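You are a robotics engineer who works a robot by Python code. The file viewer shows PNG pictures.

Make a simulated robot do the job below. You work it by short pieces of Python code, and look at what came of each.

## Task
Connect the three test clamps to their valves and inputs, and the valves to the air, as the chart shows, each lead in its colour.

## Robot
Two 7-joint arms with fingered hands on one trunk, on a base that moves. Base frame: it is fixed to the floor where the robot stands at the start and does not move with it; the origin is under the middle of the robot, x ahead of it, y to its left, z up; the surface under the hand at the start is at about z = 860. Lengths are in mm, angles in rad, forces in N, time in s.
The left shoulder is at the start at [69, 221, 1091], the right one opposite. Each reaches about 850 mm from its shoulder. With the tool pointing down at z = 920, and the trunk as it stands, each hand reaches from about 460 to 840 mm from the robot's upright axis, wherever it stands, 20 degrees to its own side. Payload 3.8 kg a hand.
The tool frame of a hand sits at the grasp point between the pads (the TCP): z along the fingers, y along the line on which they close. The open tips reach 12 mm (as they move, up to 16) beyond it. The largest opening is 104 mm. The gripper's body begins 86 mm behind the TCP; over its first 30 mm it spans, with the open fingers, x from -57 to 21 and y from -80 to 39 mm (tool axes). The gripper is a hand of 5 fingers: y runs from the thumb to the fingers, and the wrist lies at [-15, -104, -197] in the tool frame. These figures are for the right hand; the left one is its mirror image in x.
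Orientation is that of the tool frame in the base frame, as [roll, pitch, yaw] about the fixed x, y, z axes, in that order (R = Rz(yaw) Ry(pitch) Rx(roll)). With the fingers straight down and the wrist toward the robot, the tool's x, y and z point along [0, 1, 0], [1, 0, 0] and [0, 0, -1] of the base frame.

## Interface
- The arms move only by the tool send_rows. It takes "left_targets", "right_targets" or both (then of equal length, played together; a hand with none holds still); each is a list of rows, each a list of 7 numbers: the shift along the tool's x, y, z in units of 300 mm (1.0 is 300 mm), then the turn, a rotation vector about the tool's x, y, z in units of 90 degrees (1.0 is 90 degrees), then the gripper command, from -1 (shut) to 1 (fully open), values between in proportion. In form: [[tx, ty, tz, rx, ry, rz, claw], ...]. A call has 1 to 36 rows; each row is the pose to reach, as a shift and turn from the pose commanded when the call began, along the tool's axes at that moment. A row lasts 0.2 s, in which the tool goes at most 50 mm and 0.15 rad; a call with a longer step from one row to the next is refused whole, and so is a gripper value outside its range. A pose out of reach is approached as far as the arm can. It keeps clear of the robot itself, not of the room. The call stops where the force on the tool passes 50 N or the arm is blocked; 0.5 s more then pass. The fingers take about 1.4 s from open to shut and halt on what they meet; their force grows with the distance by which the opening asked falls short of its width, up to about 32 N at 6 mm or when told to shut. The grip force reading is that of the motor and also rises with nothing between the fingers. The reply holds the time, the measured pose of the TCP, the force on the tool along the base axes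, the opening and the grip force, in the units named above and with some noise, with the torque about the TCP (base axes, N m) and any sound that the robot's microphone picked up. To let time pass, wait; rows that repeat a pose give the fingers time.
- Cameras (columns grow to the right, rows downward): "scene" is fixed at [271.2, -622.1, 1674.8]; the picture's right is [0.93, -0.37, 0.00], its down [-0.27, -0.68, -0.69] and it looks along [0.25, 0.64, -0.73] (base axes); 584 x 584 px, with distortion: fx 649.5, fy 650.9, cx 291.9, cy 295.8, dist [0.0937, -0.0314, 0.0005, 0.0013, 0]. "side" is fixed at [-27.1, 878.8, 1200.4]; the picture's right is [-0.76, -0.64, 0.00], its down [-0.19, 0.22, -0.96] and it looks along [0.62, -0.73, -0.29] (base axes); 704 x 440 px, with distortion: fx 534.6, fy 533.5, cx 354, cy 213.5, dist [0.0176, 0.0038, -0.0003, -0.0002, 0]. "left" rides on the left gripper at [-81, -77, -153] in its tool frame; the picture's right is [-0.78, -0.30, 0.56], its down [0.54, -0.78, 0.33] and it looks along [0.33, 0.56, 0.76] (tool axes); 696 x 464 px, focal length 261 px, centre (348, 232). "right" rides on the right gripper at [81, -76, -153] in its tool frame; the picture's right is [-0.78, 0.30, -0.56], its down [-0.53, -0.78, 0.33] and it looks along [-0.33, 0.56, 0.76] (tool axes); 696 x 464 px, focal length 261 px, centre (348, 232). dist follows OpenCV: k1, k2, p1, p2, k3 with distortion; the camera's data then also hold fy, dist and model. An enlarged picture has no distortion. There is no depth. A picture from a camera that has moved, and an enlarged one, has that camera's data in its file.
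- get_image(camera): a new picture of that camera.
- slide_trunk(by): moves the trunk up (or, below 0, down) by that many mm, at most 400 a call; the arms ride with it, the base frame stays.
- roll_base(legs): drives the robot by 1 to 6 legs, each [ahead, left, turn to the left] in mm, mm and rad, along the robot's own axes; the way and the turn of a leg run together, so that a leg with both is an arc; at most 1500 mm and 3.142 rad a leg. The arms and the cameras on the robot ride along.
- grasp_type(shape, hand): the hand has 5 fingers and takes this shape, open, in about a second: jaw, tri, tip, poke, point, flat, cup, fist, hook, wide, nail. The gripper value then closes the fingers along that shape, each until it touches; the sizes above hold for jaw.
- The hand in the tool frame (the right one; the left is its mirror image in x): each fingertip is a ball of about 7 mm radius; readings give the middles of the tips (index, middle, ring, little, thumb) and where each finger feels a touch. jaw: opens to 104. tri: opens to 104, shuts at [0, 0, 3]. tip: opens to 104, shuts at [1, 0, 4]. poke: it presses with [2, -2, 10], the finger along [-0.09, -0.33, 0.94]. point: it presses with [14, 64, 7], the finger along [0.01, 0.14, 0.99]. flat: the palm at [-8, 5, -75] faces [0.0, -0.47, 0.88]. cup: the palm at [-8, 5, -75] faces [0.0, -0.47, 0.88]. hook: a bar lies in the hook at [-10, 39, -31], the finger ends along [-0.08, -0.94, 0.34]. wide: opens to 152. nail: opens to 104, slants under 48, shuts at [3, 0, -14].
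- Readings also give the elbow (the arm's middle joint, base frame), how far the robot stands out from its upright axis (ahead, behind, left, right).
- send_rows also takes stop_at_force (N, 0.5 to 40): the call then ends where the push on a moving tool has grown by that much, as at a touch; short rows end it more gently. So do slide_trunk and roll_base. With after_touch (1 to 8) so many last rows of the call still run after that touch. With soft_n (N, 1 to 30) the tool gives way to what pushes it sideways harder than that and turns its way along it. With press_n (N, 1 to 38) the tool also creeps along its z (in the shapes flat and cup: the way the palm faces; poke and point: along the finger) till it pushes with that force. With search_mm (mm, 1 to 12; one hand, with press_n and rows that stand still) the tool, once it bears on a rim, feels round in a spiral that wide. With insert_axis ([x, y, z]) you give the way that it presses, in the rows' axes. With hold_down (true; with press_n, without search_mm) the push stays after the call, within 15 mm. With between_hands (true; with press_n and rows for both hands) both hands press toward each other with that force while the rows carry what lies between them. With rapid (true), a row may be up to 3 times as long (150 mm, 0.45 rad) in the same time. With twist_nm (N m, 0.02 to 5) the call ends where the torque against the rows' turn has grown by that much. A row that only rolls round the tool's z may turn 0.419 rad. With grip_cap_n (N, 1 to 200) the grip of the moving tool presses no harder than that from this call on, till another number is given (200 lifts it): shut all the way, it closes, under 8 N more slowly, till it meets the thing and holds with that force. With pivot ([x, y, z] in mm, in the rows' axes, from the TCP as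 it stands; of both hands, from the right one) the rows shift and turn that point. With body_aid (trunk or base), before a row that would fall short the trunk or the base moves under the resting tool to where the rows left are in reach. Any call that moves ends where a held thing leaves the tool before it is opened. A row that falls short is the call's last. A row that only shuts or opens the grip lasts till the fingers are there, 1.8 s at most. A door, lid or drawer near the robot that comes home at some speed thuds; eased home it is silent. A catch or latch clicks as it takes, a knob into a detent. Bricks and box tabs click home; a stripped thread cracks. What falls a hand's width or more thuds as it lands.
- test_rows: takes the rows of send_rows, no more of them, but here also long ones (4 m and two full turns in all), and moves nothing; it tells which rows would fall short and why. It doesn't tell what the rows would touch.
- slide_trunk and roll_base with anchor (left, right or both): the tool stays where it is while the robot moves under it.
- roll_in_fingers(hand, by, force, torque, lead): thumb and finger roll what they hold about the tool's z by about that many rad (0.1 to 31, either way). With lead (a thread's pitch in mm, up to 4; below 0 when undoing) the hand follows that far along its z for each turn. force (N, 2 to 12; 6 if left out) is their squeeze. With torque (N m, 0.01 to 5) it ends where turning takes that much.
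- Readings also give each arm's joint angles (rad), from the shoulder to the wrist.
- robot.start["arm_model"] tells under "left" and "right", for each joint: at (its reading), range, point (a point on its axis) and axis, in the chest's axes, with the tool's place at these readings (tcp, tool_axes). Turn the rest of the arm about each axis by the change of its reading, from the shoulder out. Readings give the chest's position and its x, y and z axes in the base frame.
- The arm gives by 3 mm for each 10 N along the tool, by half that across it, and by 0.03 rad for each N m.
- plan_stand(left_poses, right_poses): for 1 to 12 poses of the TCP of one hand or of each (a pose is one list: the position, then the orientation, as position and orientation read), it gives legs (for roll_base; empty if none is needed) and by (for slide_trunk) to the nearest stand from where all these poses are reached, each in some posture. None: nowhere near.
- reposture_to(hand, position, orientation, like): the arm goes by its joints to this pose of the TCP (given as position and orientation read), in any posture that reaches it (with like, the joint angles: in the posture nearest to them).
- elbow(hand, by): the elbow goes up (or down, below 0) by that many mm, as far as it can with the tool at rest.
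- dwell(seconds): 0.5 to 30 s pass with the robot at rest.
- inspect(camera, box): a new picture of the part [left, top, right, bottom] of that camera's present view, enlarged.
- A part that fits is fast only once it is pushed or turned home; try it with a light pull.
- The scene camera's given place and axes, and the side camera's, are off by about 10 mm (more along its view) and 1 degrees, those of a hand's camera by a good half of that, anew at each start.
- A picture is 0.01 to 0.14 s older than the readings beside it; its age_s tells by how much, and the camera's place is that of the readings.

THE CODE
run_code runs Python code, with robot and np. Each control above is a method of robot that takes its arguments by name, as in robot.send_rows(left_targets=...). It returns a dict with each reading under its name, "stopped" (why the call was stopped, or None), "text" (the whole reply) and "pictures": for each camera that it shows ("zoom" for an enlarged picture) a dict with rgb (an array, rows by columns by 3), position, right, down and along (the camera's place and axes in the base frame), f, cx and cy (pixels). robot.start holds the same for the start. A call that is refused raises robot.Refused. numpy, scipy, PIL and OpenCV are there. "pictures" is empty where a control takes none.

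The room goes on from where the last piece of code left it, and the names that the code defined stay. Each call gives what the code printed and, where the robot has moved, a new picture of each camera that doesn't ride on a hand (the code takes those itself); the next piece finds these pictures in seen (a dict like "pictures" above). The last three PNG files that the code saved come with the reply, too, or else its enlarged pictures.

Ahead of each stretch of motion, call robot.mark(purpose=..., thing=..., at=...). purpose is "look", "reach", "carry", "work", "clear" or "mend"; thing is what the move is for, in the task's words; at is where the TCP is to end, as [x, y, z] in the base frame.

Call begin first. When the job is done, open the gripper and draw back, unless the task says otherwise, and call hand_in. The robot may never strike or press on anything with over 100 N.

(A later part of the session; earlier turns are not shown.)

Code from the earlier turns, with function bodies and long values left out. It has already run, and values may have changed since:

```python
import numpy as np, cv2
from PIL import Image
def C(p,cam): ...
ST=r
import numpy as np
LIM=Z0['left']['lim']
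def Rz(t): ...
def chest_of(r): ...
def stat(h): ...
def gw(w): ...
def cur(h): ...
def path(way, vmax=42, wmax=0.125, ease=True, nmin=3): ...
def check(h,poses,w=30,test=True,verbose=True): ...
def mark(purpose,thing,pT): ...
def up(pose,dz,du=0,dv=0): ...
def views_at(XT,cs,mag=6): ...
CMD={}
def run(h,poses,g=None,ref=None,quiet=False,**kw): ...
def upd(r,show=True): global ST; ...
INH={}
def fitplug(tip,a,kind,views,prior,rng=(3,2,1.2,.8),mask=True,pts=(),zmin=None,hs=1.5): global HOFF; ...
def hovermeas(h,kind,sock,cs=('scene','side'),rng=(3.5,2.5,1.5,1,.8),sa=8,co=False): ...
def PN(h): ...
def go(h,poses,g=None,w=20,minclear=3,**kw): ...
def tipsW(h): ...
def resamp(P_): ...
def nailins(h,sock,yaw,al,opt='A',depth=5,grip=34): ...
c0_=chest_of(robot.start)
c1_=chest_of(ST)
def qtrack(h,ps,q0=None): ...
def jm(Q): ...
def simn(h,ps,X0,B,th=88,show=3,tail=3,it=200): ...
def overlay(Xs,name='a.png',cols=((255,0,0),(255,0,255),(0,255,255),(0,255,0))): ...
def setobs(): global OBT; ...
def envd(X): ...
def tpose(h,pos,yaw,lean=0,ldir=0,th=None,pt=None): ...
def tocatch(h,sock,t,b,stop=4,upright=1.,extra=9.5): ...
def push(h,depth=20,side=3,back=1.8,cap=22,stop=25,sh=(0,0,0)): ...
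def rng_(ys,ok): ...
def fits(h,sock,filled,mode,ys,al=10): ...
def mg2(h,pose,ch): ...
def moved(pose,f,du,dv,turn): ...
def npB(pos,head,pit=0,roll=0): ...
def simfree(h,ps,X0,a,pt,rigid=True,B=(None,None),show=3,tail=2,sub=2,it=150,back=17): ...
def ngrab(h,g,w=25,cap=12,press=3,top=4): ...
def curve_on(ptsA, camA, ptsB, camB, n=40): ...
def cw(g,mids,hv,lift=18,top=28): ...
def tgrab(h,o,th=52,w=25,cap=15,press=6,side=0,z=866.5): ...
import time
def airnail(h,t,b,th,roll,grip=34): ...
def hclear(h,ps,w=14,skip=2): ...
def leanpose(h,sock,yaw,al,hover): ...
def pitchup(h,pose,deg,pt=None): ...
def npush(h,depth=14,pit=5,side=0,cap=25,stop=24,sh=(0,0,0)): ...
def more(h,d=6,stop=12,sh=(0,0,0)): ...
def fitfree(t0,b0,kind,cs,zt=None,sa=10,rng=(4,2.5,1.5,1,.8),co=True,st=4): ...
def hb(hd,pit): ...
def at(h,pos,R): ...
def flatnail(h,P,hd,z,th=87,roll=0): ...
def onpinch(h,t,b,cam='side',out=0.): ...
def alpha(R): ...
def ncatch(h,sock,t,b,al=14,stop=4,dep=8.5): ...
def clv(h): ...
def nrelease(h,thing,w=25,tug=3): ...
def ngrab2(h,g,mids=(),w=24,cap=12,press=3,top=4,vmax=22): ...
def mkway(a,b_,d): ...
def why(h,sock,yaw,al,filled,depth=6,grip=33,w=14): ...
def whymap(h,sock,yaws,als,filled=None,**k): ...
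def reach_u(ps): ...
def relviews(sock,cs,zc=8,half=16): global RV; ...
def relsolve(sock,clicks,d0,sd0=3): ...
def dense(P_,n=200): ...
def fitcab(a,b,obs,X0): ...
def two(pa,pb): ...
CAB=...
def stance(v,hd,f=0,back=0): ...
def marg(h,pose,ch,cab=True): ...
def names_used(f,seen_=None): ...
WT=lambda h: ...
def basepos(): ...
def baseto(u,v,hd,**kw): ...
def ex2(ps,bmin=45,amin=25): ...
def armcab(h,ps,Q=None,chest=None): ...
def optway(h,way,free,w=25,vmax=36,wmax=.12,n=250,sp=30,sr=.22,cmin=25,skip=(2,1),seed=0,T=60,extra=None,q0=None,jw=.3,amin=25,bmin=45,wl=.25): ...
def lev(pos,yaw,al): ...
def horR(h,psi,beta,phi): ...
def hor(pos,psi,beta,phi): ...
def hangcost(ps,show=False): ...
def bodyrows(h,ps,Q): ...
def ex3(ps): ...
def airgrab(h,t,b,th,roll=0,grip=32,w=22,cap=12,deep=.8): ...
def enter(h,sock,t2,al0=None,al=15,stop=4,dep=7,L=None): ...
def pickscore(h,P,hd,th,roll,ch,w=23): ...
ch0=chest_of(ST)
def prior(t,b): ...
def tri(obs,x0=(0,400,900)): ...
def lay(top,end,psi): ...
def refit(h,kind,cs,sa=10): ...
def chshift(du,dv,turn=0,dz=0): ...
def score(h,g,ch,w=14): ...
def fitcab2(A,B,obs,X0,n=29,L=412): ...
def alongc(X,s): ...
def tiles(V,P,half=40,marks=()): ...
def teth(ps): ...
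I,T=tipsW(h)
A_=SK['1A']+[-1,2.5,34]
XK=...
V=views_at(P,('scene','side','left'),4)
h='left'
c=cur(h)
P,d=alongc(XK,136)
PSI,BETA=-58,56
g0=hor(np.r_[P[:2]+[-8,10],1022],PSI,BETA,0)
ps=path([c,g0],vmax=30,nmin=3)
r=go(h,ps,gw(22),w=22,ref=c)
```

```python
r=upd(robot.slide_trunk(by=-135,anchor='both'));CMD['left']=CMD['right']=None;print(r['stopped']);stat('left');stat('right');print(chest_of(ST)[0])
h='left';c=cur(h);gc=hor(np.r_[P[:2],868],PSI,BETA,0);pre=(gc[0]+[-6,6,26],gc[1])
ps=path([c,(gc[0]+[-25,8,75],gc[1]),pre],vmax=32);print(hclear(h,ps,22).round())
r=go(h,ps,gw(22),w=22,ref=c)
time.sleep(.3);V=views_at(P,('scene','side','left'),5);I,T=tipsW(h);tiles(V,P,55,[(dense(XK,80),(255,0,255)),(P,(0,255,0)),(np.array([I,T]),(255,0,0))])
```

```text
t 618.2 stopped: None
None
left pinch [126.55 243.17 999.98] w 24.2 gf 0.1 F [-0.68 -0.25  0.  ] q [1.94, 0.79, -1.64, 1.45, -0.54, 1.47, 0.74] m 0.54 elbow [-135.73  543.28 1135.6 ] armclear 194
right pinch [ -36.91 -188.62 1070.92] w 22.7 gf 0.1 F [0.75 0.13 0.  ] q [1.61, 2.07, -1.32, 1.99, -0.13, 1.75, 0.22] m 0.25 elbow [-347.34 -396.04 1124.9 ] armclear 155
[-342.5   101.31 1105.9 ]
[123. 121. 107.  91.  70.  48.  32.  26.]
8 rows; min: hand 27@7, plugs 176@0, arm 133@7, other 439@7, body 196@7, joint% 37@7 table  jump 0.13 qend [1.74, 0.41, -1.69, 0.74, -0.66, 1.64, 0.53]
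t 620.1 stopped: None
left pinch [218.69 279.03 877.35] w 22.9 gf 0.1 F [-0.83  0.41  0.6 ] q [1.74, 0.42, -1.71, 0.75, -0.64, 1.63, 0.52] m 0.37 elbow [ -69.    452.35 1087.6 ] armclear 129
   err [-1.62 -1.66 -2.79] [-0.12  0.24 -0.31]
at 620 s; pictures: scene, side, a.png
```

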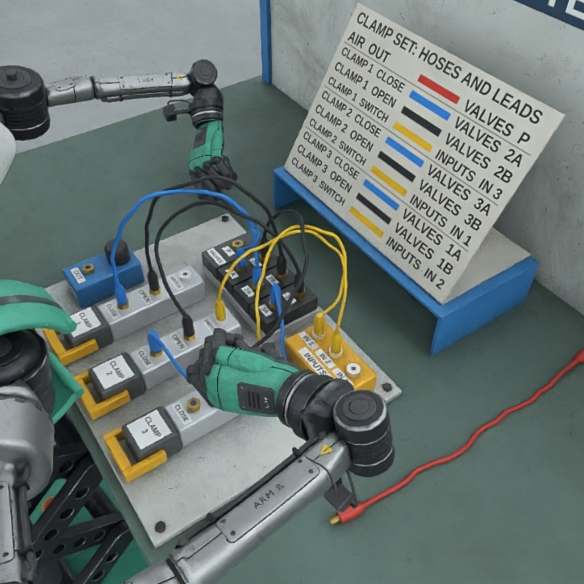

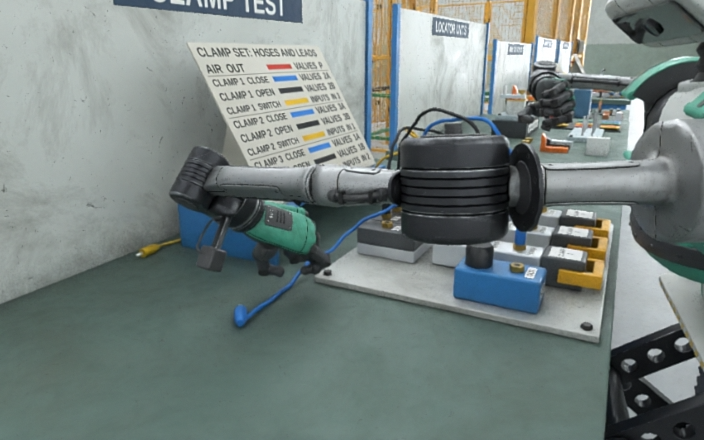

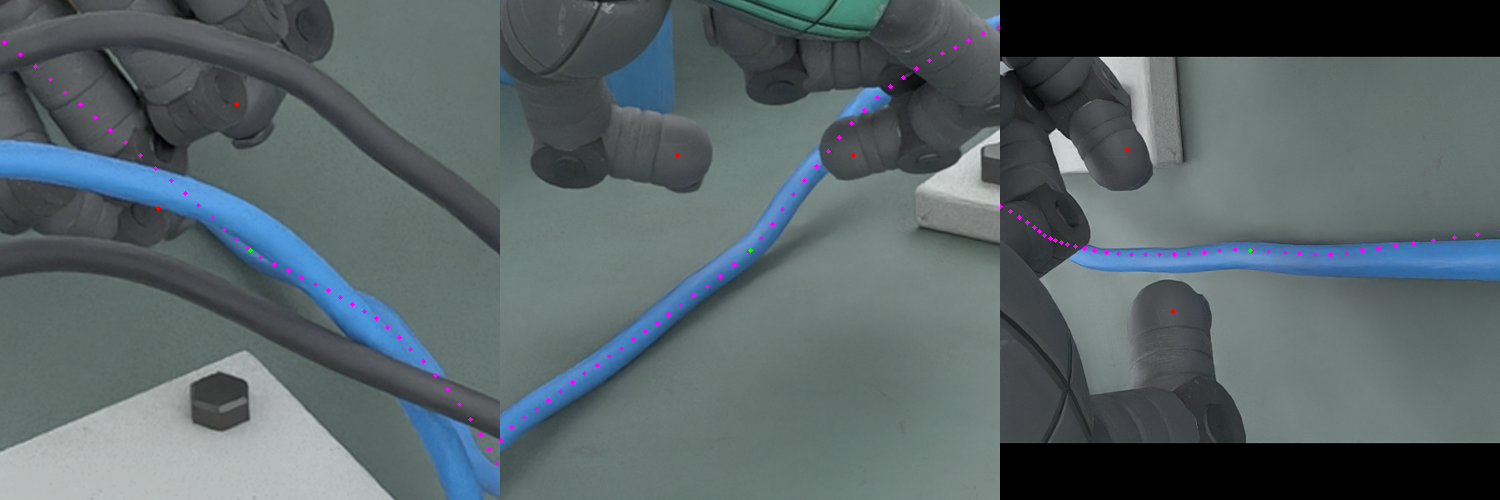

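```python
P,d=alongc(XK,140);gc=hor(np.r_[P[:2]+[.8,0],868.3],PSI,BETA,0);print(hclear(h,[up(gc,4),gc],22))
r=ngrab2(h,gc,w=20,cap=12)
I,T=tipsW(h);print(np.linalg.norm(I-T));V=views_at(P,('scene','side','left'),6);tiles(V,P,35,[(np.array([I,T]),(255,0,0))])
```

```text
[4.5 0.5]
4 rows; min: hand 5@3, plugs 183@3, arm 111@3, other 434@3, body 183@3, joint% 38@0 table  jump 0.04 qend [1.71, 0.35, -1.72, 0.65, -0.64, 1.63, 0.48]
t 621.4 stopped: None
left pinch [227.56 273.51 860.04] w 21.0 gf 0.1 F [-0.27  0.58  0.9 ] q [1.71, 0.36, -1.71, 0.67, -0.65, 1.62, 0.49] m 0.38 elbow [ -64.1   438.28 1081.4 ] armclear 114
   err [0.37 2.7  1.61] [0.28 0.03 0.24]
t 624.6 stopped: None
  > left_mean force: [0.09, -0.6, 1.93]
  > left_touch: [[-9.1, 8.2, -5.8], -, -, -, -]
  > right_mean force: [-0.09, 0.05, -0.01]
left pinch [227.69 270.7  855.94] w 0.0 gf 12.4 F [-1.35 -1.73  3.4 ] q [1.71, 0.35, -1.71, 0.66, -0.66, 1.62, 0.49] m 0.39 elbow [ -65.01  436.24 1078.2 ] armclear 110
   err [ 0.8   2.05 -2.49] [0.23 0.11 0.18]
   tips [ -4.2   5.  -12.7] [ -3.3 -10.9 -15.2] z [867.3, 869.9]
16.120483863705864
at 625 s; pictures: scene, side, a.png
```

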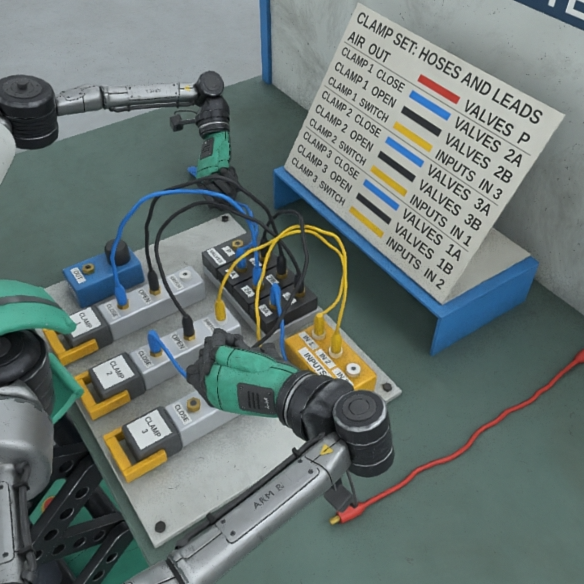

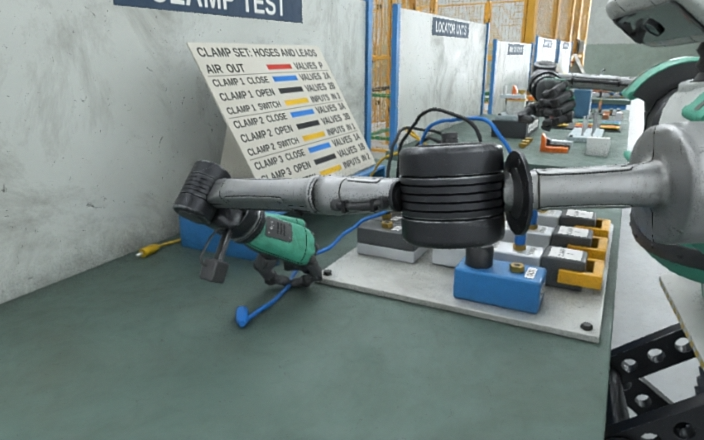

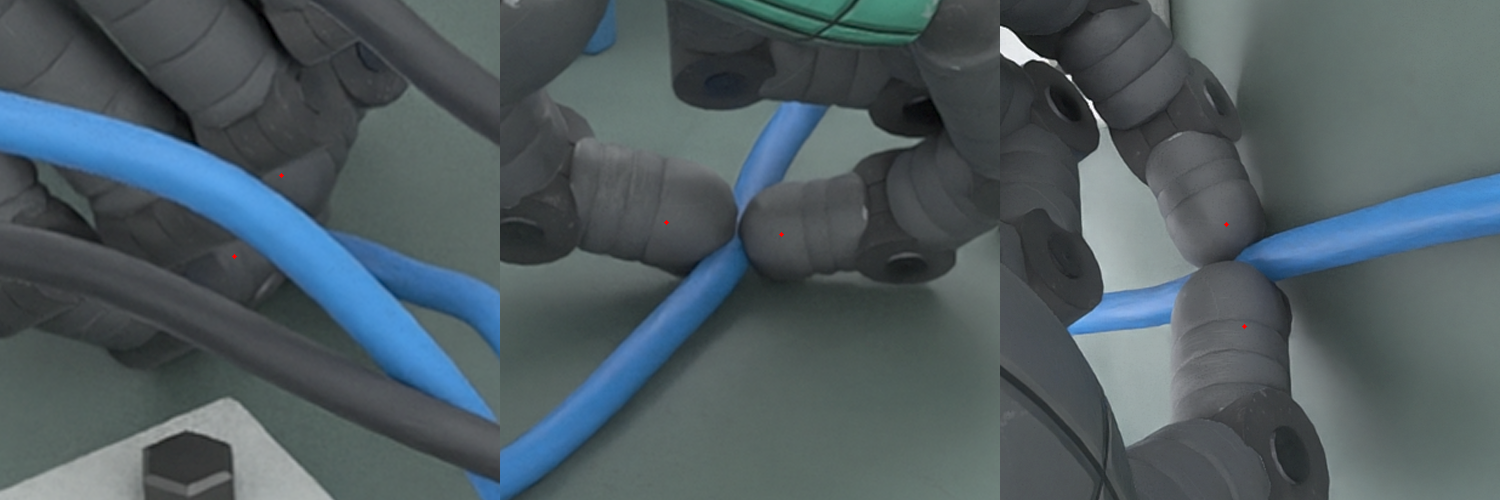

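```python
h='left';c=cur(h);mark('carry','blue lead for clamp 3 CLOSE',(70,-25,1165))
ps=[up(c,7),up(c,16),(c[0]+[-12,-2,32],c[1]),(c[0]+[-32,-6,50],c[1]),(c[0]+[-45,-8,60],c[1])]
r=run(h,ps,g=-1,ref=c);I,T=tipsW(h);print(np.linalg.norm(I-T));V=views_at((I+T)/2,('side','left'),5);tiles(V,(I+T)/2,45,[(np.array([I,T]),(255,0,0))])
```

```text
t 626.1 stopped: None
left pinch [180.71 264.17 915.14] w 0.0 gf 5.5 F [ 0.58  0.27 -0.9 ] q [1.82, 0.61, -1.68, 1.14, -0.66, 1.51, 0.7] m 0.49 elbow [ -98.41  500.09 1107.3 ] armclear 168
   err [-1.99  1.46 -0.8 ] [ 0.1  -0.16  0.07]
15.974354447050434
at 626 s; pictures: scene, side, a.png
```

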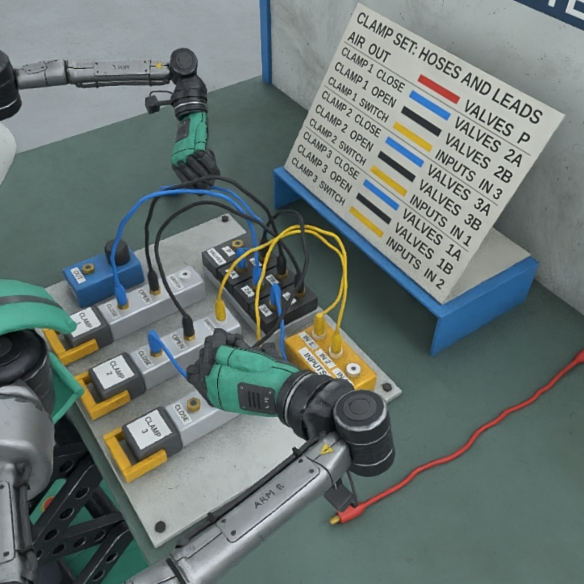

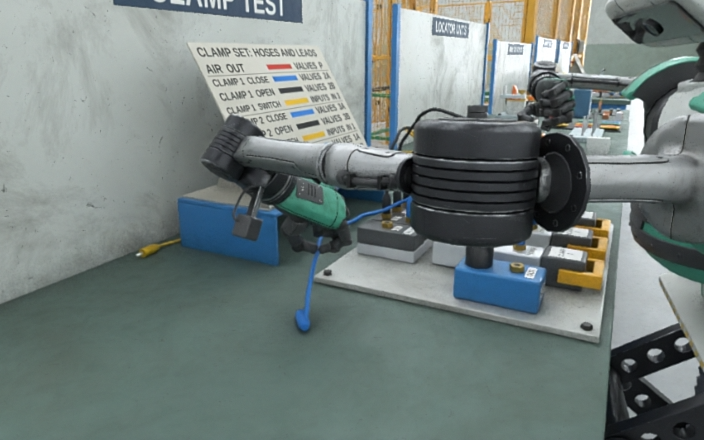

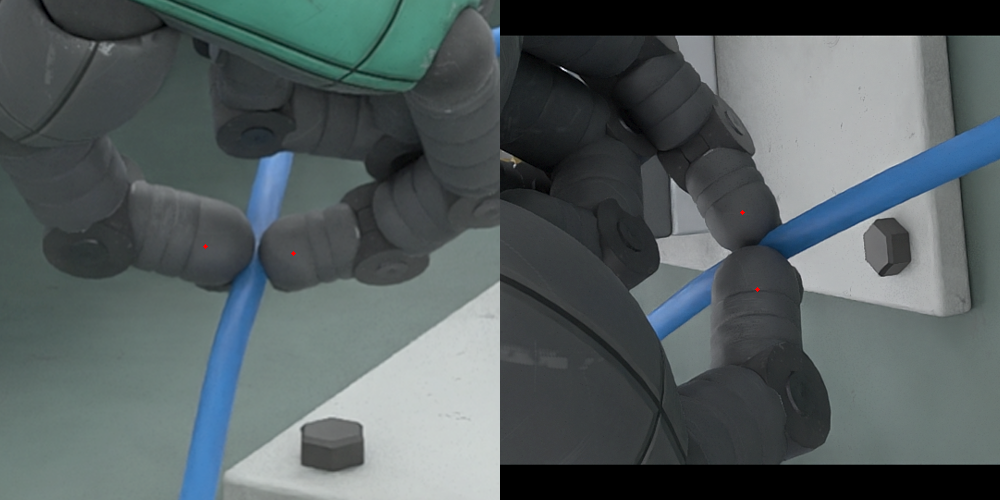

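```python
r=upd(robot.slide_trunk(by=140,anchor='right'));CMD['left']=CMD['right']=None;print(r['stopped']);stat('left');stat('right');ch0=chest_of(ST);print(ch0[0])
time.sleep(.6);h='left';c=cur(h);I,T=tipsW(h);print((I+T)/2)
```

```text
t 629.1 stopped: None
None
left pinch [ 181.37  262.66 1054.34] w 0.0 gf 4.9 F [-0.    0.41 -1.2 ] q [1.51, 0.4, -1.37, 0.77, -0.92, 1.71, 0.65] m 0.30 elbow [-110.34  444.53 1221.2 ] armclear 235
right pinch [ -36.96 -189.23 1068.82] w 22.7 gf 0.1 F [0.22 0.05 0.8 ] q [1.43, 1.86, -1.72, 1.84, -0.31, 1.6, -0.15] m 0.41 elbow [-328.49 -410.73 1251.4 ] armclear 218
[-384.06   94.69 1249.6 ]
[ 176.98  275.14 1067.2 ]
at 629 s; pictures: scene, side
```

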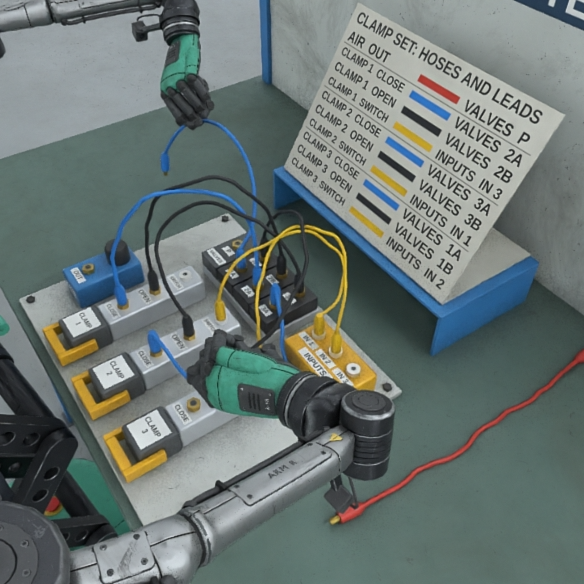

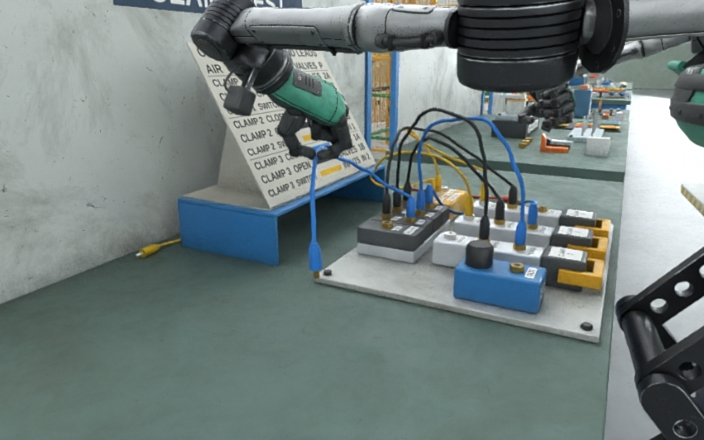

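```python
x,e=tri([(C(seen['scene'],'scene'),(165,153)),(C(seen['side'],'side'),(314,241))],(130,350,990));print(x,e,x-(I+T)/2)
for k,X in enumerate(CAB):print(k,X[np.argmax(X[:,2])].round(),X[1:-1:2].round().astype(int).tolist())
```

```text
[134.67 353.93 971.14] [ 0.2 -0.3  0.2  0.2] [-42.31  78.79 -96.06]
0 [   1.   81. 1105.] [[-76, 100, 982], [-64, 100, 1033], [-39, 94, 1078], [1, 81, 1105], [50, 64, 1100], [94, 42, 1083], [118, 23, 1041], [119, 11, 989]]
1 [  65.   66. 1114.] [[-21, 100, 983], [-16, 97, 1035], [0, 91, 1084], [40, 74, 1109], [89, 59, 1112], [129, 44, 1081], [153, 23, 1039], [162, 10, 989]]
2 [  79.   66. 1067.] [[-24, 7, 964], [-21, 53, 989], [-3, 88, 1022], [35, 89, 1055], [79, 66, 1067], [111, 27, 1055], [140, -8, 1028], [157, -34, 987]]
3 [ 130.  -17. 1026.] [[42, -17, 981], [78, -13, 1018], [130, -17, 1026], [182, -14, 1019], [222, -31, 991], [240, -55, 951], [207, -91, 935], [164, -118, 944]]
4 [117. -42. 962.] [[-74, -44, 952], [-69, -96, 938], [-50, -144, 927], [-10, -172, 907], [38, -173, 887], [73, -135, 885], [98, -93, 905], [113, -59, 942]]
5 [ 175.  -63. 1061.] [[42, -117, 975], [65, -81, 1002], [96, -47, 1025], [136, -35, 1051], [175, -63, 1061], [187, -108, 1050], [169, -144, 1019], [149, -165, 979]]
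6 [ 165.  -41. 1066.] [[165, 54, 988], [170, 27, 1033], [172, -17, 1061], [153, -64, 1064], [127, -107, 1050], [89, -130, 1024], [48, -141, 993], [3, -135, 967]]
at 629 s; pictures: none, as the robot has not moved
```

```python
h='left';c=cur(h)
wayH=[c,hor((150,195,1165),-42,84,0),hor((122,80,1216),-10,104,0),hor((80,-28,1190),20,102,0)]
def teth(ps):return max(0,max(np.linalg.norm(p+R@PN(h)-A_) for p,R in ps)-260)*.5
ps=optway(h,wayH,[1,2,3],w=10,vmax=28,wmax=.1,n=120,sp=4,sr=.06,T=25,skip=(0,0),extra=teth,jw=.25)
print([(p+R@PN(h)).round().tolist() for p,R in ps[::3]])
r=go(h,ps,-1,w=10,ref=c);time.sleep(1.8)
```

```text
opt: 120 tries J 5.3 rows 19 jm 0.25 clear 84 jump 0.18 armcab 222 body 85 qend [2.07, 0.05, -1.83, 1.22, -0.66, 0.96, 2.75] [[-0.3, -1.0, -0.4, 0.0, -0.8, 0.0], [-0.1, 0.0, 0.4, -0.1, 0.0, -0.5], [1.0, 0.0, 0.0, 0.0, -0.4, -0.8]] (True, 'every row is in reach')
[[174.0, 269.0, 1074.0], [159.0, 226.0, 1131.0], [145.0, 179.0, 1172.0], [134.0, 130.0, 1204.0], [120.0, 77.0, 1218.0], [99.0, 15.0, 1207.0], [84.0, -28.0, 1190.0]]
19 rows; min: hand 99@0, plugs 208@1, arm 224@5, other 208@18, body 85@12, joint% 25@18 table  jump 0.18 qend [2.07, 0.05, -1.83, 1.22, -0.66, 0.96, 2.75]
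t 635.9 stopped: None
left pinch [  84.73  -27.23 1173.96] w 0.0 gf 5.9 F [-0.63 -0.88 -0.5 ] q [1.9, 0.08, -1.59, 1.22, -0.97, 1.07, 2.88] m 0.13 elbow [ -94.65  352.38 1326.5 ] armclear 311
   err [1.69 1.77 2.25] [-0.3  -0.14 -0.16]
at 636 s; pictures: scene, side
```

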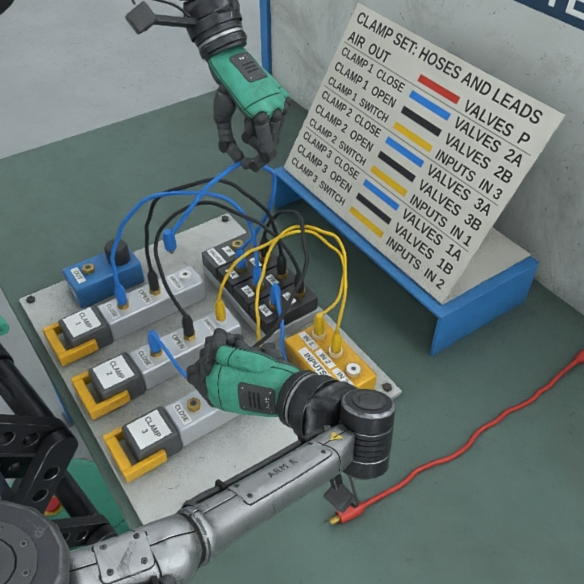

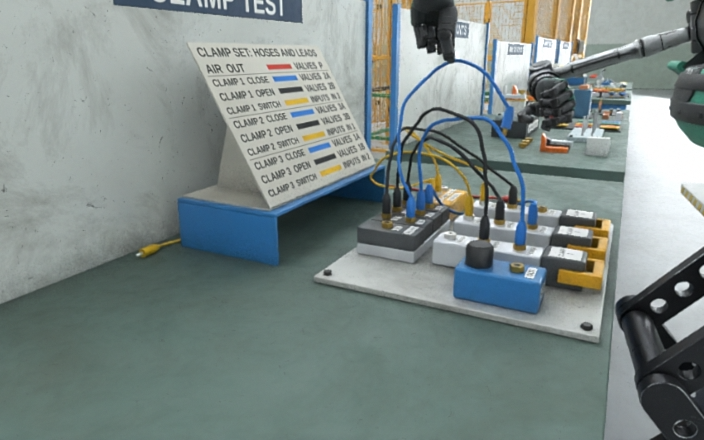

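```python
sc_=C(seen['scene'],'scene');sd_=C(seen['side'],'side')
x,e=tri([(sc_,(168,231)),(sd_,(509,108))],(-20,-40,1110));x2,e2=tri([(sc_,(172,256)),(sd_,(505,137))],(-20,-40,1070));print(x,e,x2,e2)
HB=(x2-x)/np.linalg.norm(x2-x);HT=x+HB*50
for k in range(3):
    HT,HB=fitfree(HT,HB,'blue',('scene','side','left'),None,co=True,st=6,sa=15)
    time.sleep(.3)
```

```text
[ -23.03   -9.73 1114.62] [ 0. -0.  0.  0.] [ -21.93   -5.32 1067.14] [ 0.1 -0.2  0.2  0.1]
tip [ -31.29   -4.7  1073.12] pinch [ -32.      0.75 1106.67] heading -82.5 pitch 80.7 [0, 44, 0] [0.98 5.36 0.74 0.95 0.84]
tip [ -31.01    0.24 1071.28] pinch [ -31.73    3.49 1105.11] heading -77.4 pitch 84.4 [0, 45, 0] [0.99 5.35 0.77 1.2  0.8 ]
tip [ -31.71    4.02 1071.77] pinch [ -32.44    7.34 1105.6 ] heading -77.5 pitch 84.3 [0, 45, 1] [0.36 1.89 0.28 0.9  0.81]
at 640 s; pictures: m.png
```

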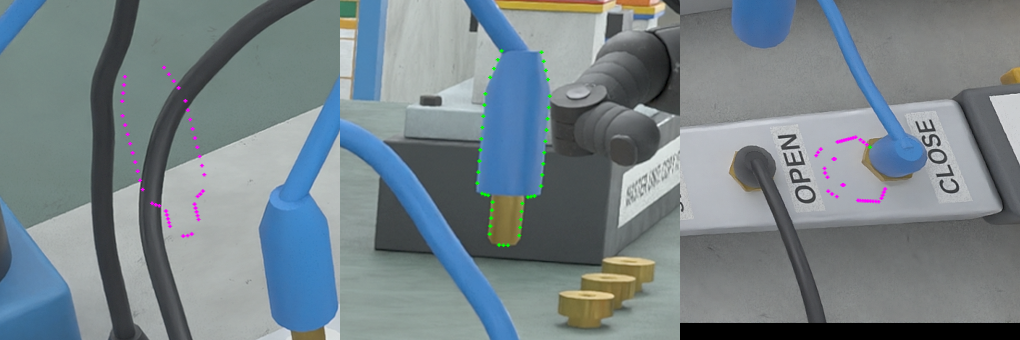

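```python
ims=[]
for k in range(4):
    r1=robot.inspect(camera='scene',box=[130,140,290,300]);ims.append(cv2.resize(r1['pictures']['zoom']['rgb'],(400,400)));time.sleep(.21)
Image.fromarray(np.hstack(ims)).save('a.png')
sc_=C(robot.get_image(camera='scene')['pictures']['scene'],'scene');sd_=C(robot.get_image(camera='side')['pictures']['side'],'side')
Image.fromarray(np.hstack([sc_['rgb'][:440],sd_['rgb']])).save('b.png')
V=views_at(tipsW('left')[0],('side','left'),5);I,T=tipsW('left');import shutil;shutil.copy('a.png','c.png');tiles(V,(I+T)/2,45,[(np.array([I,T]),(255,0,0))])
```

```text
at 640 s; pictures: b.png, c.png, a.png
```

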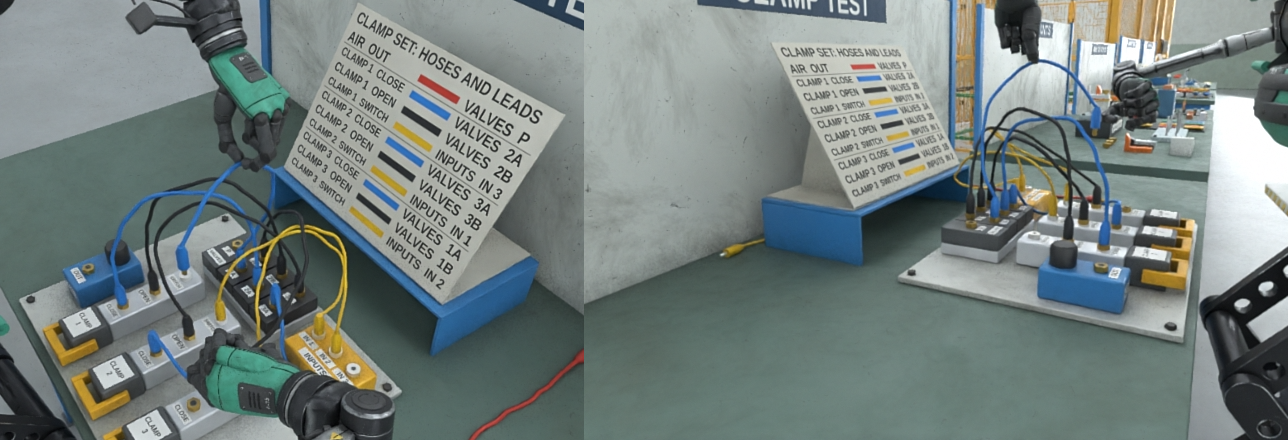

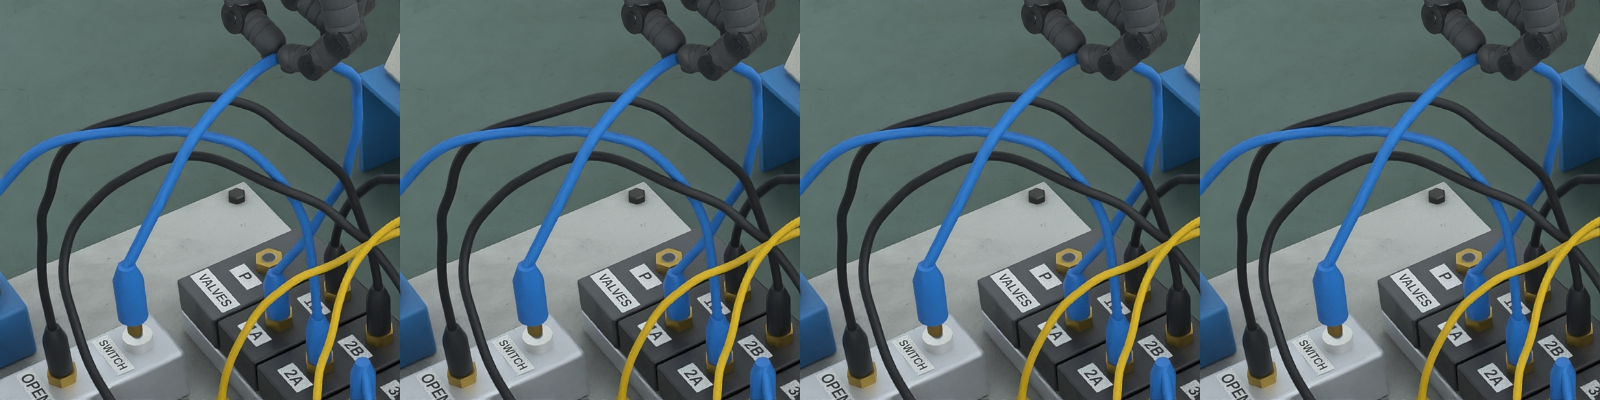

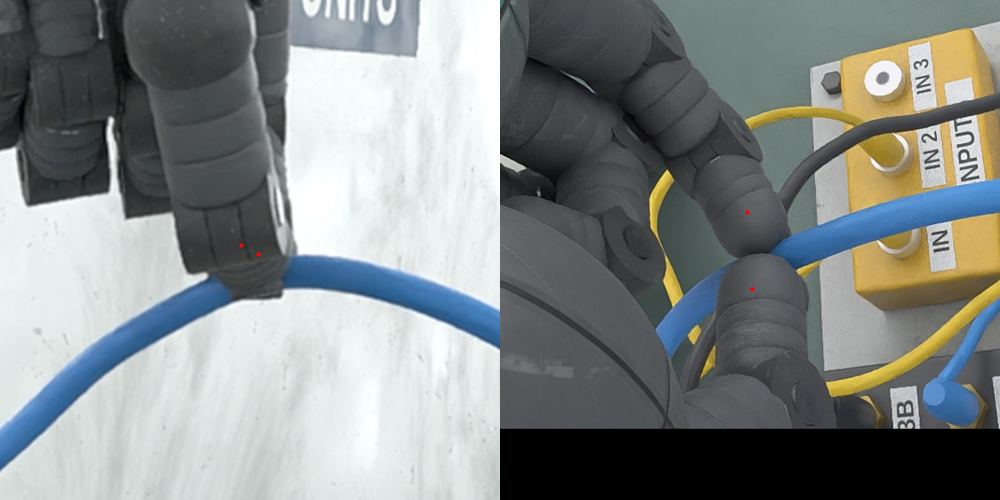

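```python
x,e=tri([(sc_,(181,245)),(sd_,(1096-584,107))],(-20,-40,1110));print(x,e)
HT,HB=fitfree(x-[0,0,50],hb(0,90),'blue',('scene','side','left'),None,co=True,st=6,sa=8);shutil.copy('m.png','a.png')
h='right';c=cur(h);whymap(h,'C3C',range(25,86,10),(12,17,22))
Rg=nailins(h,'C3C',68,17)[1];gH=at(h,HT-HB*32,Rg);pre=(gH[0]-gH[1][:,2]*30,gH[1])
ps=path([c,pre],vmax=32);Q=qtrack(h,ps+[gH]);print(np.minimum(Q-LIM[:,0],LIM[:,1]-Q).min(1).round(2),hclear(h,ps+[gH],28).round());print(check(h,[pre,gH],28,test=False).round())
mark('reach','blue lead for clamp 3 CLOSE',gH[0])
r=go(h,ps,gw(28),w=28,ref=c);time.sleep(.5)
HT,HB=fitfree(HT,HB,'blue',('side','right','left'),None,co=False,st=1.5)
```

```text
[ -21.5   -42.08 1113.54] [-0.   0.  -0.1 -0. ]
tip [ -23.46  -42.93 1064.88] pinch [ -23.07  -43.32 1098.88] heading 135.1 pitch 89.1 [45, 45, 25] [0.08 0.19 0.14 0.18 0.36]
C3C 25   15 panel #48 |   28 panel #48 |   28 cl2   #2 
C3C 35   17 table #48 |   26 hd2   #3  |   26 hd2   #3 
C3C 45   17 table #48 |   25 hd2   #3  |   25 hd2   #3 
C3C 55   17 table #48 |   19 plug  #10 |   19 plug  #10
C3C 65   13 plug  #10 |   13 plug  #10 |   13 plug  #10
C3C 75    8 plug  #10 |    8 plug  #10 |    8 plug  #10
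C3C 85    3 plug  #10 |    3 plug  #10 |    3 plug  #10
[0.42 0.47 0.53 0.47 0.42 0.39 0.38 0.39] [113. 103.  96.  96. 102. 107. 108.  94.]
2 rows; min: hand 99@0, plugs 113@1, arm 202@1, other 107@1, body 153@0, joint% 38@0 table  jump 0.35 qend [1.25, 1.63, -1.47, 2.12, -0.28, 1.17, 0.02]
[[ 99. 136. 217. 113. 153.  38.   0.]
 [ 99. 113. 202. 107. 157.  39.   0.]]
7 rows; min: hand 99@0, plugs 116@2, arm 217@6, other 113@6, body 153@6, joint% 38@6 table  jump 0.08 qend [1.37, 1.72, -1.57, 2.13, -0.28, 1.25, 0.02]
t 642.0 stopped: None
right pinch [ -27.62  -52.7  1103.28] w 27.8 gf 0.0 F [ 0.51 -0.85  0.5 ] q [1.42, 1.72, -1.61, 2.13, -0.28, 1.25, 0.03] m 0.38 elbow [-287.57 -410.95 1246.5 ] armclear 218
   err [-0.09  0.28  0.86] [-0.18 -0.14 -0.05]
tip [ -23.38  -45.93 1066.36] pinch [ -23.59  -45.21 1100.35] heading -73.9 pitch 88.7 [45, 38, 24] [0.22 1.03 0.22 0.32 0.49]
at 642 s; pictures: scene, side, a.png, m.png
```

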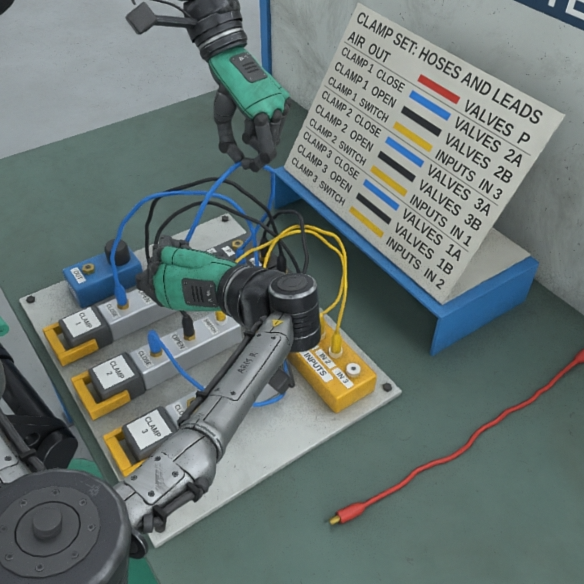

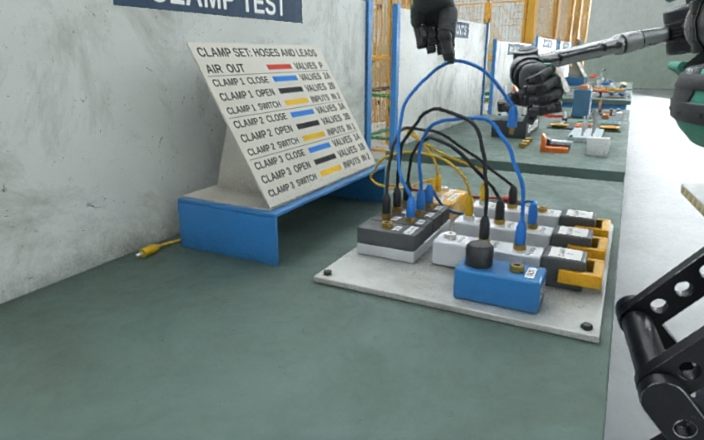

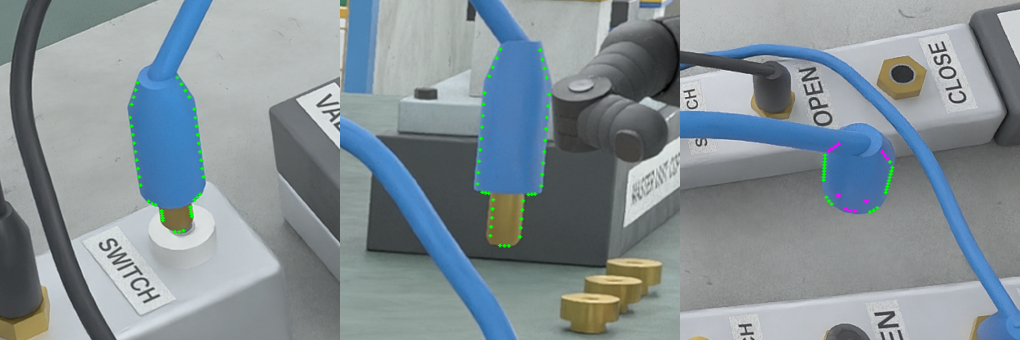

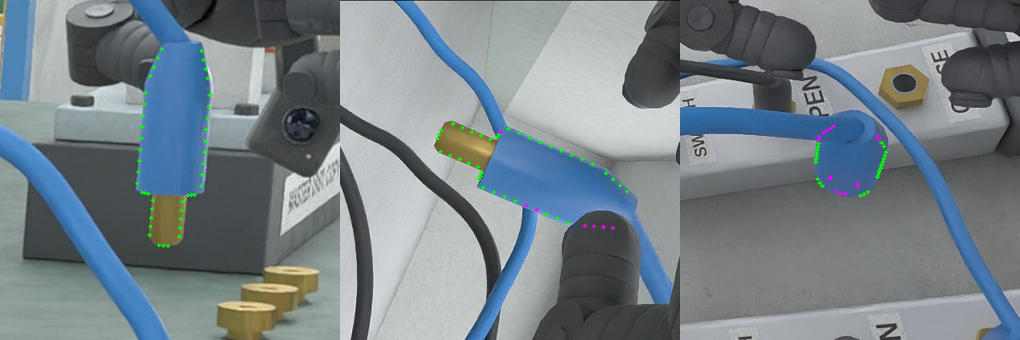

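```python
c=cur(h);Pp=HT-HB*32+[0,-1,0];gH=at(h,Pp+Rg[:,2]*.8,Rg)
ps=path([c,gH],vmax=12,nmin=3);r=run(h,ps,g=gw(27),ref=c);time.sleep(.3)
I,T=tipsW(h);HT,HB=fitfree(HT,HB,'blue',('side','right','left'),None,co=False,st=2);Pp=HT-HB*32;print('mid-plug (tool axes)',((I+T)/2-Pp)@Rg,HOFF)
V=views_at(Pp,('side','left','right'),6);tiles(V,Pp,35,[(Pp,(0,255,0)),(np.array([I,T,(I+T)/2]),(255,0,0))])
```

```text
t 643.4 stopped: None
right pinch [ -16.64  -29.23 1094.29] w 27.8 gf 0.0 F [ 0.44 -0.31  0.2 ] q [1.41, 1.64, -1.61, 2.13, -0.29, 1.18, 0.03] m 0.39 elbow [-267.26 -404.89 1243.1 ] armclear 204
   err [ 0.35 -0.61 -0.61] [-0.04 -0.09 -0.01]
tip [ -22.21  -45.42 1064.94] pinch [ -22.17  -45.01 1098.94] heading -96.0 pitch 89.3 [42, 39, 25] [0.23 1.1  0.22 0.34 0.48]
mid-plug (tool axes) [-0.26  0.75 -1.14] [array([-1.16, -2.39, -0.86]), array([-0.42,  1.62,  0.95])]
at 644 s; pictures: scene, side, m.png, a.png
```

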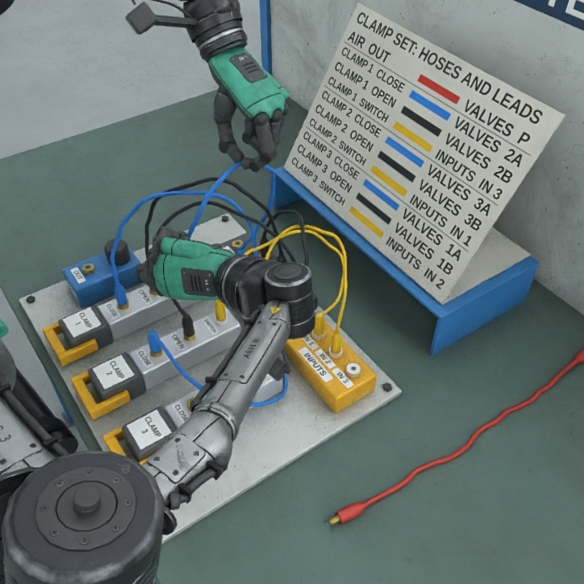

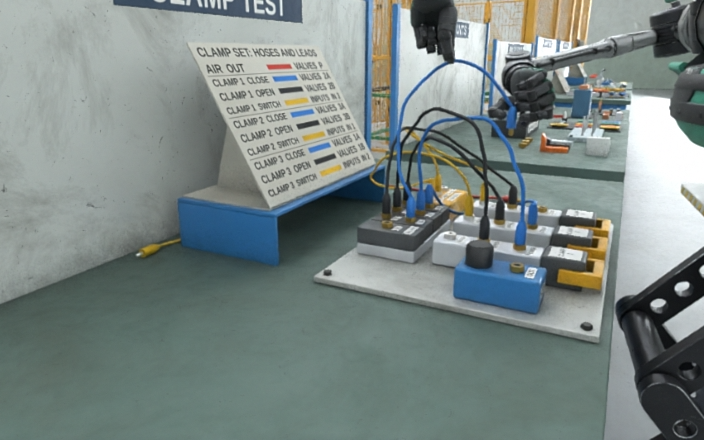

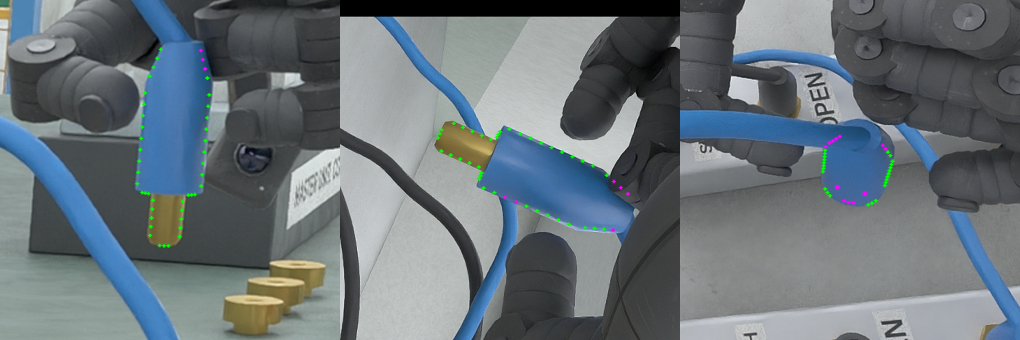

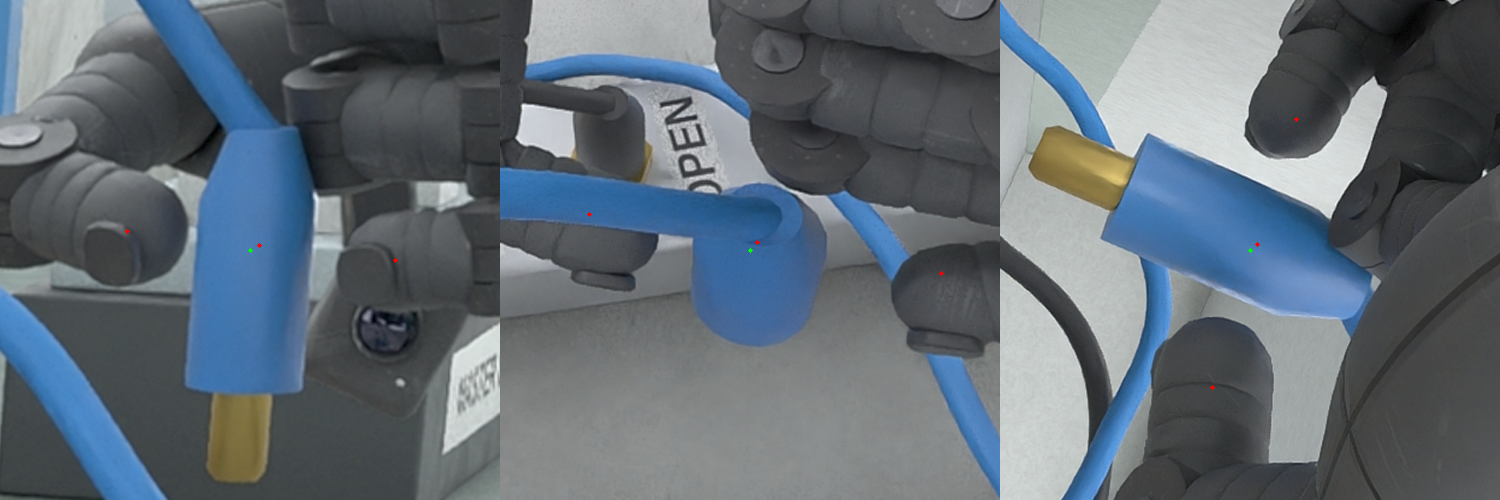

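```python
c=cur(h);g2=(c[0]+Rg@np.array([0,-.4,.4]),c[1])
r=run(h,[g2]*3,g=-1,ref=c,grip_cap_n=16)
p,R=cur(h);INH[h]=((HT-p)@R,HB@R);t,b=refit(h,'blue',('side','right','left'),sa=6)
```

```text
t 645.8 stopped: None
  > left_mean force: [-0.3, 0.04, -0.25]
  > right_mean force: [0.05, 0.09, 0.12]
  > right_touch: [[3.7, 6.8, -14.3], -, -, -, [2.7, -9.4, -16.3]]
right pinch [ -16.29  -27.37 1094.69] w 9.4 gf 16.0 F [0.36 0.63 0.4 ] q [1.41, 1.64, -1.61, 2.12, -0.29, 1.18, 0.04] m 0.39 elbow [-264.18 -408.73 1242.6 ] armclear 205
   err [-0.16  1.66  0.52] [-0.04 -0.09 -0.04]
in hand: theta 76.2 skew -2.3 pinch from tip 33.5 lateral 1.1 outward -0.1
[ -22.37  -47.19 1064.55] heading -74.0 pitch 85.9 [39, 36, 14]
at 646 s; pictures: scene, side, m.png
```

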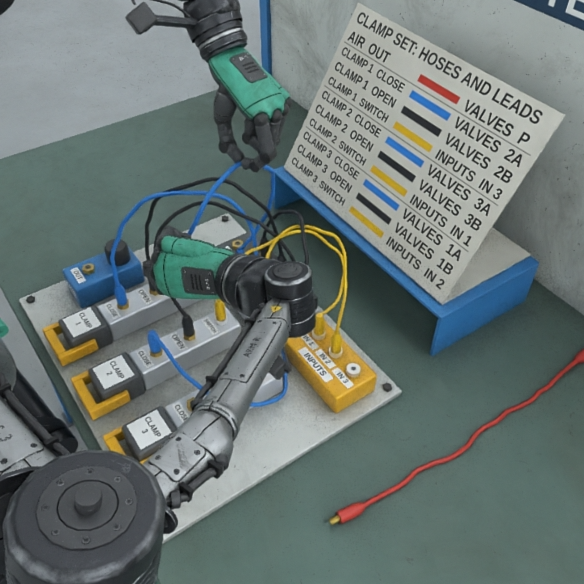

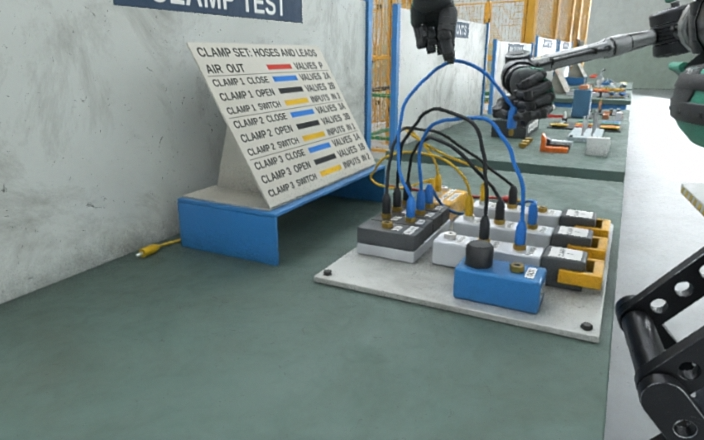

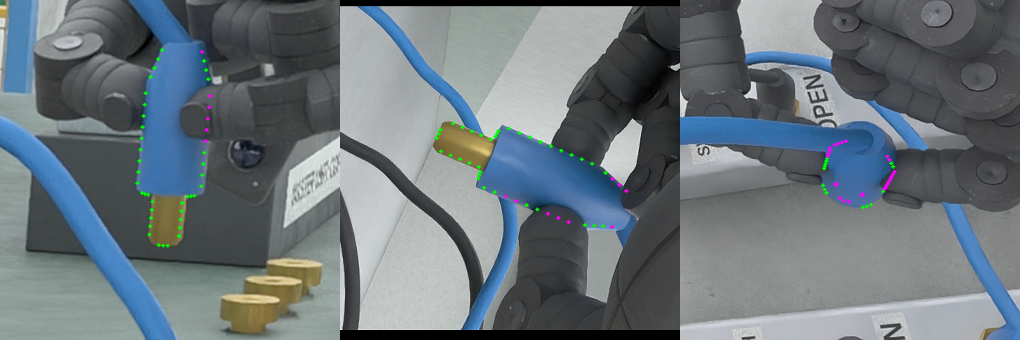

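```python
h='left';c=cur(h);e1=(c[0]-c[1][:,2]*38+[-10,5,0],Rz(np.radians(-6))@c[1])
mark('clear','blue lead for clamp 3 CLOSE',e1[0])
ps=[c,c]+path([c,e1],vmax=18,nmin=3);r=run(h,ps,g=gw(26),ref=c)
h='right';c=cur(h);hov=leanpose(h,'C3C',53,15,12)
ps=path([c,hor((-62,-112,1040),58,16,0),up(hov,22),hov],vmax=26);Q=qtrack(h,ps);print(np.minimum(Q-LIM[:,0],LIM[:,1]-Q).min(1).round(2),hclear(h,ps).round(),armcab(h,ps,Q).min())
mark('carry','blue lead for clamp 3 CLOSE',hov[0])
r=go(h,ps,-1,w=12,ref=c);time.sleep(1.2)
t,b=hovermeas(h,'blue','C3C',cs=('side','left'),co=True);shutil.copy('m.png','b.png')
relviews('C3C',('side','left','right'),zc=7,half=16)
```

```text
t 648.2 stopped: None
  > right_touch: [[4.2, 7.6, -14.8], -, -, -, [3.4, -9.6, -15.8]]
left pinch [  79.91  -20.63 1209.77] w 26.4 gf 0.0 F [ 0.46 -0.63 -0.4 ] q [1.93, 0.05, -1.52, 1.12, -0.91, 1.21, 2.76] m 0.24 elbow [ -97.14  345.16 1337.7 ] armclear 322
   err [-1.55 -1.11 -1.17] [0.21 0.39 0.33]
[0.38 0.36 0.35 0.35 0.36 0.38 0.41 0.45 0.46] [98. 96. 92. 81. 66. 51. 36. 25. 22.] 168.9789084621038
9 rows; min: hand 42@8, plugs 21@8, arm 107@8, other 126@0, body 152@6, joint% 35@3 hd2  jump 0.11 qend [1.27, 1.83, -2.0, 2.05, -0.19, 1.1, -0.54]
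t 650.6 stopped: None
  > right_touch: [[3.5, 6.8, -14.9], -, -, -, [3.0, -8.5, -16.0]]
right pinch [ -66.7  -115.44  962.92] w 9.3 gf 16.0 F [ 0.51  0.39 -0.7 ] q [1.29, 1.84, -2.03, 2.05, -0.2, 1.11, -0.54] m 0.46 elbow [-324.65 -411.87 1251.1 ] armclear 106
   err [-0.57  0.89 -0.45] [ 0.13  0.17 -0.05]
in hand: theta 77.1 skew -4.1 pinch from tip 34.5 lateral -0.3 outward -1.3
tip-socket [ 0.1 -1.4 10.3] lean [ 1.84 -4.07] edges [38, 12, 37] sd [0.18 1.27 0.36 0.45 0.58] [array([-1.05,  0.47,  0.17]), array([-1.64, -1.3 , -1.59])]
at 651 s; pictures: scene, side, m.png, b.png, a.png
```

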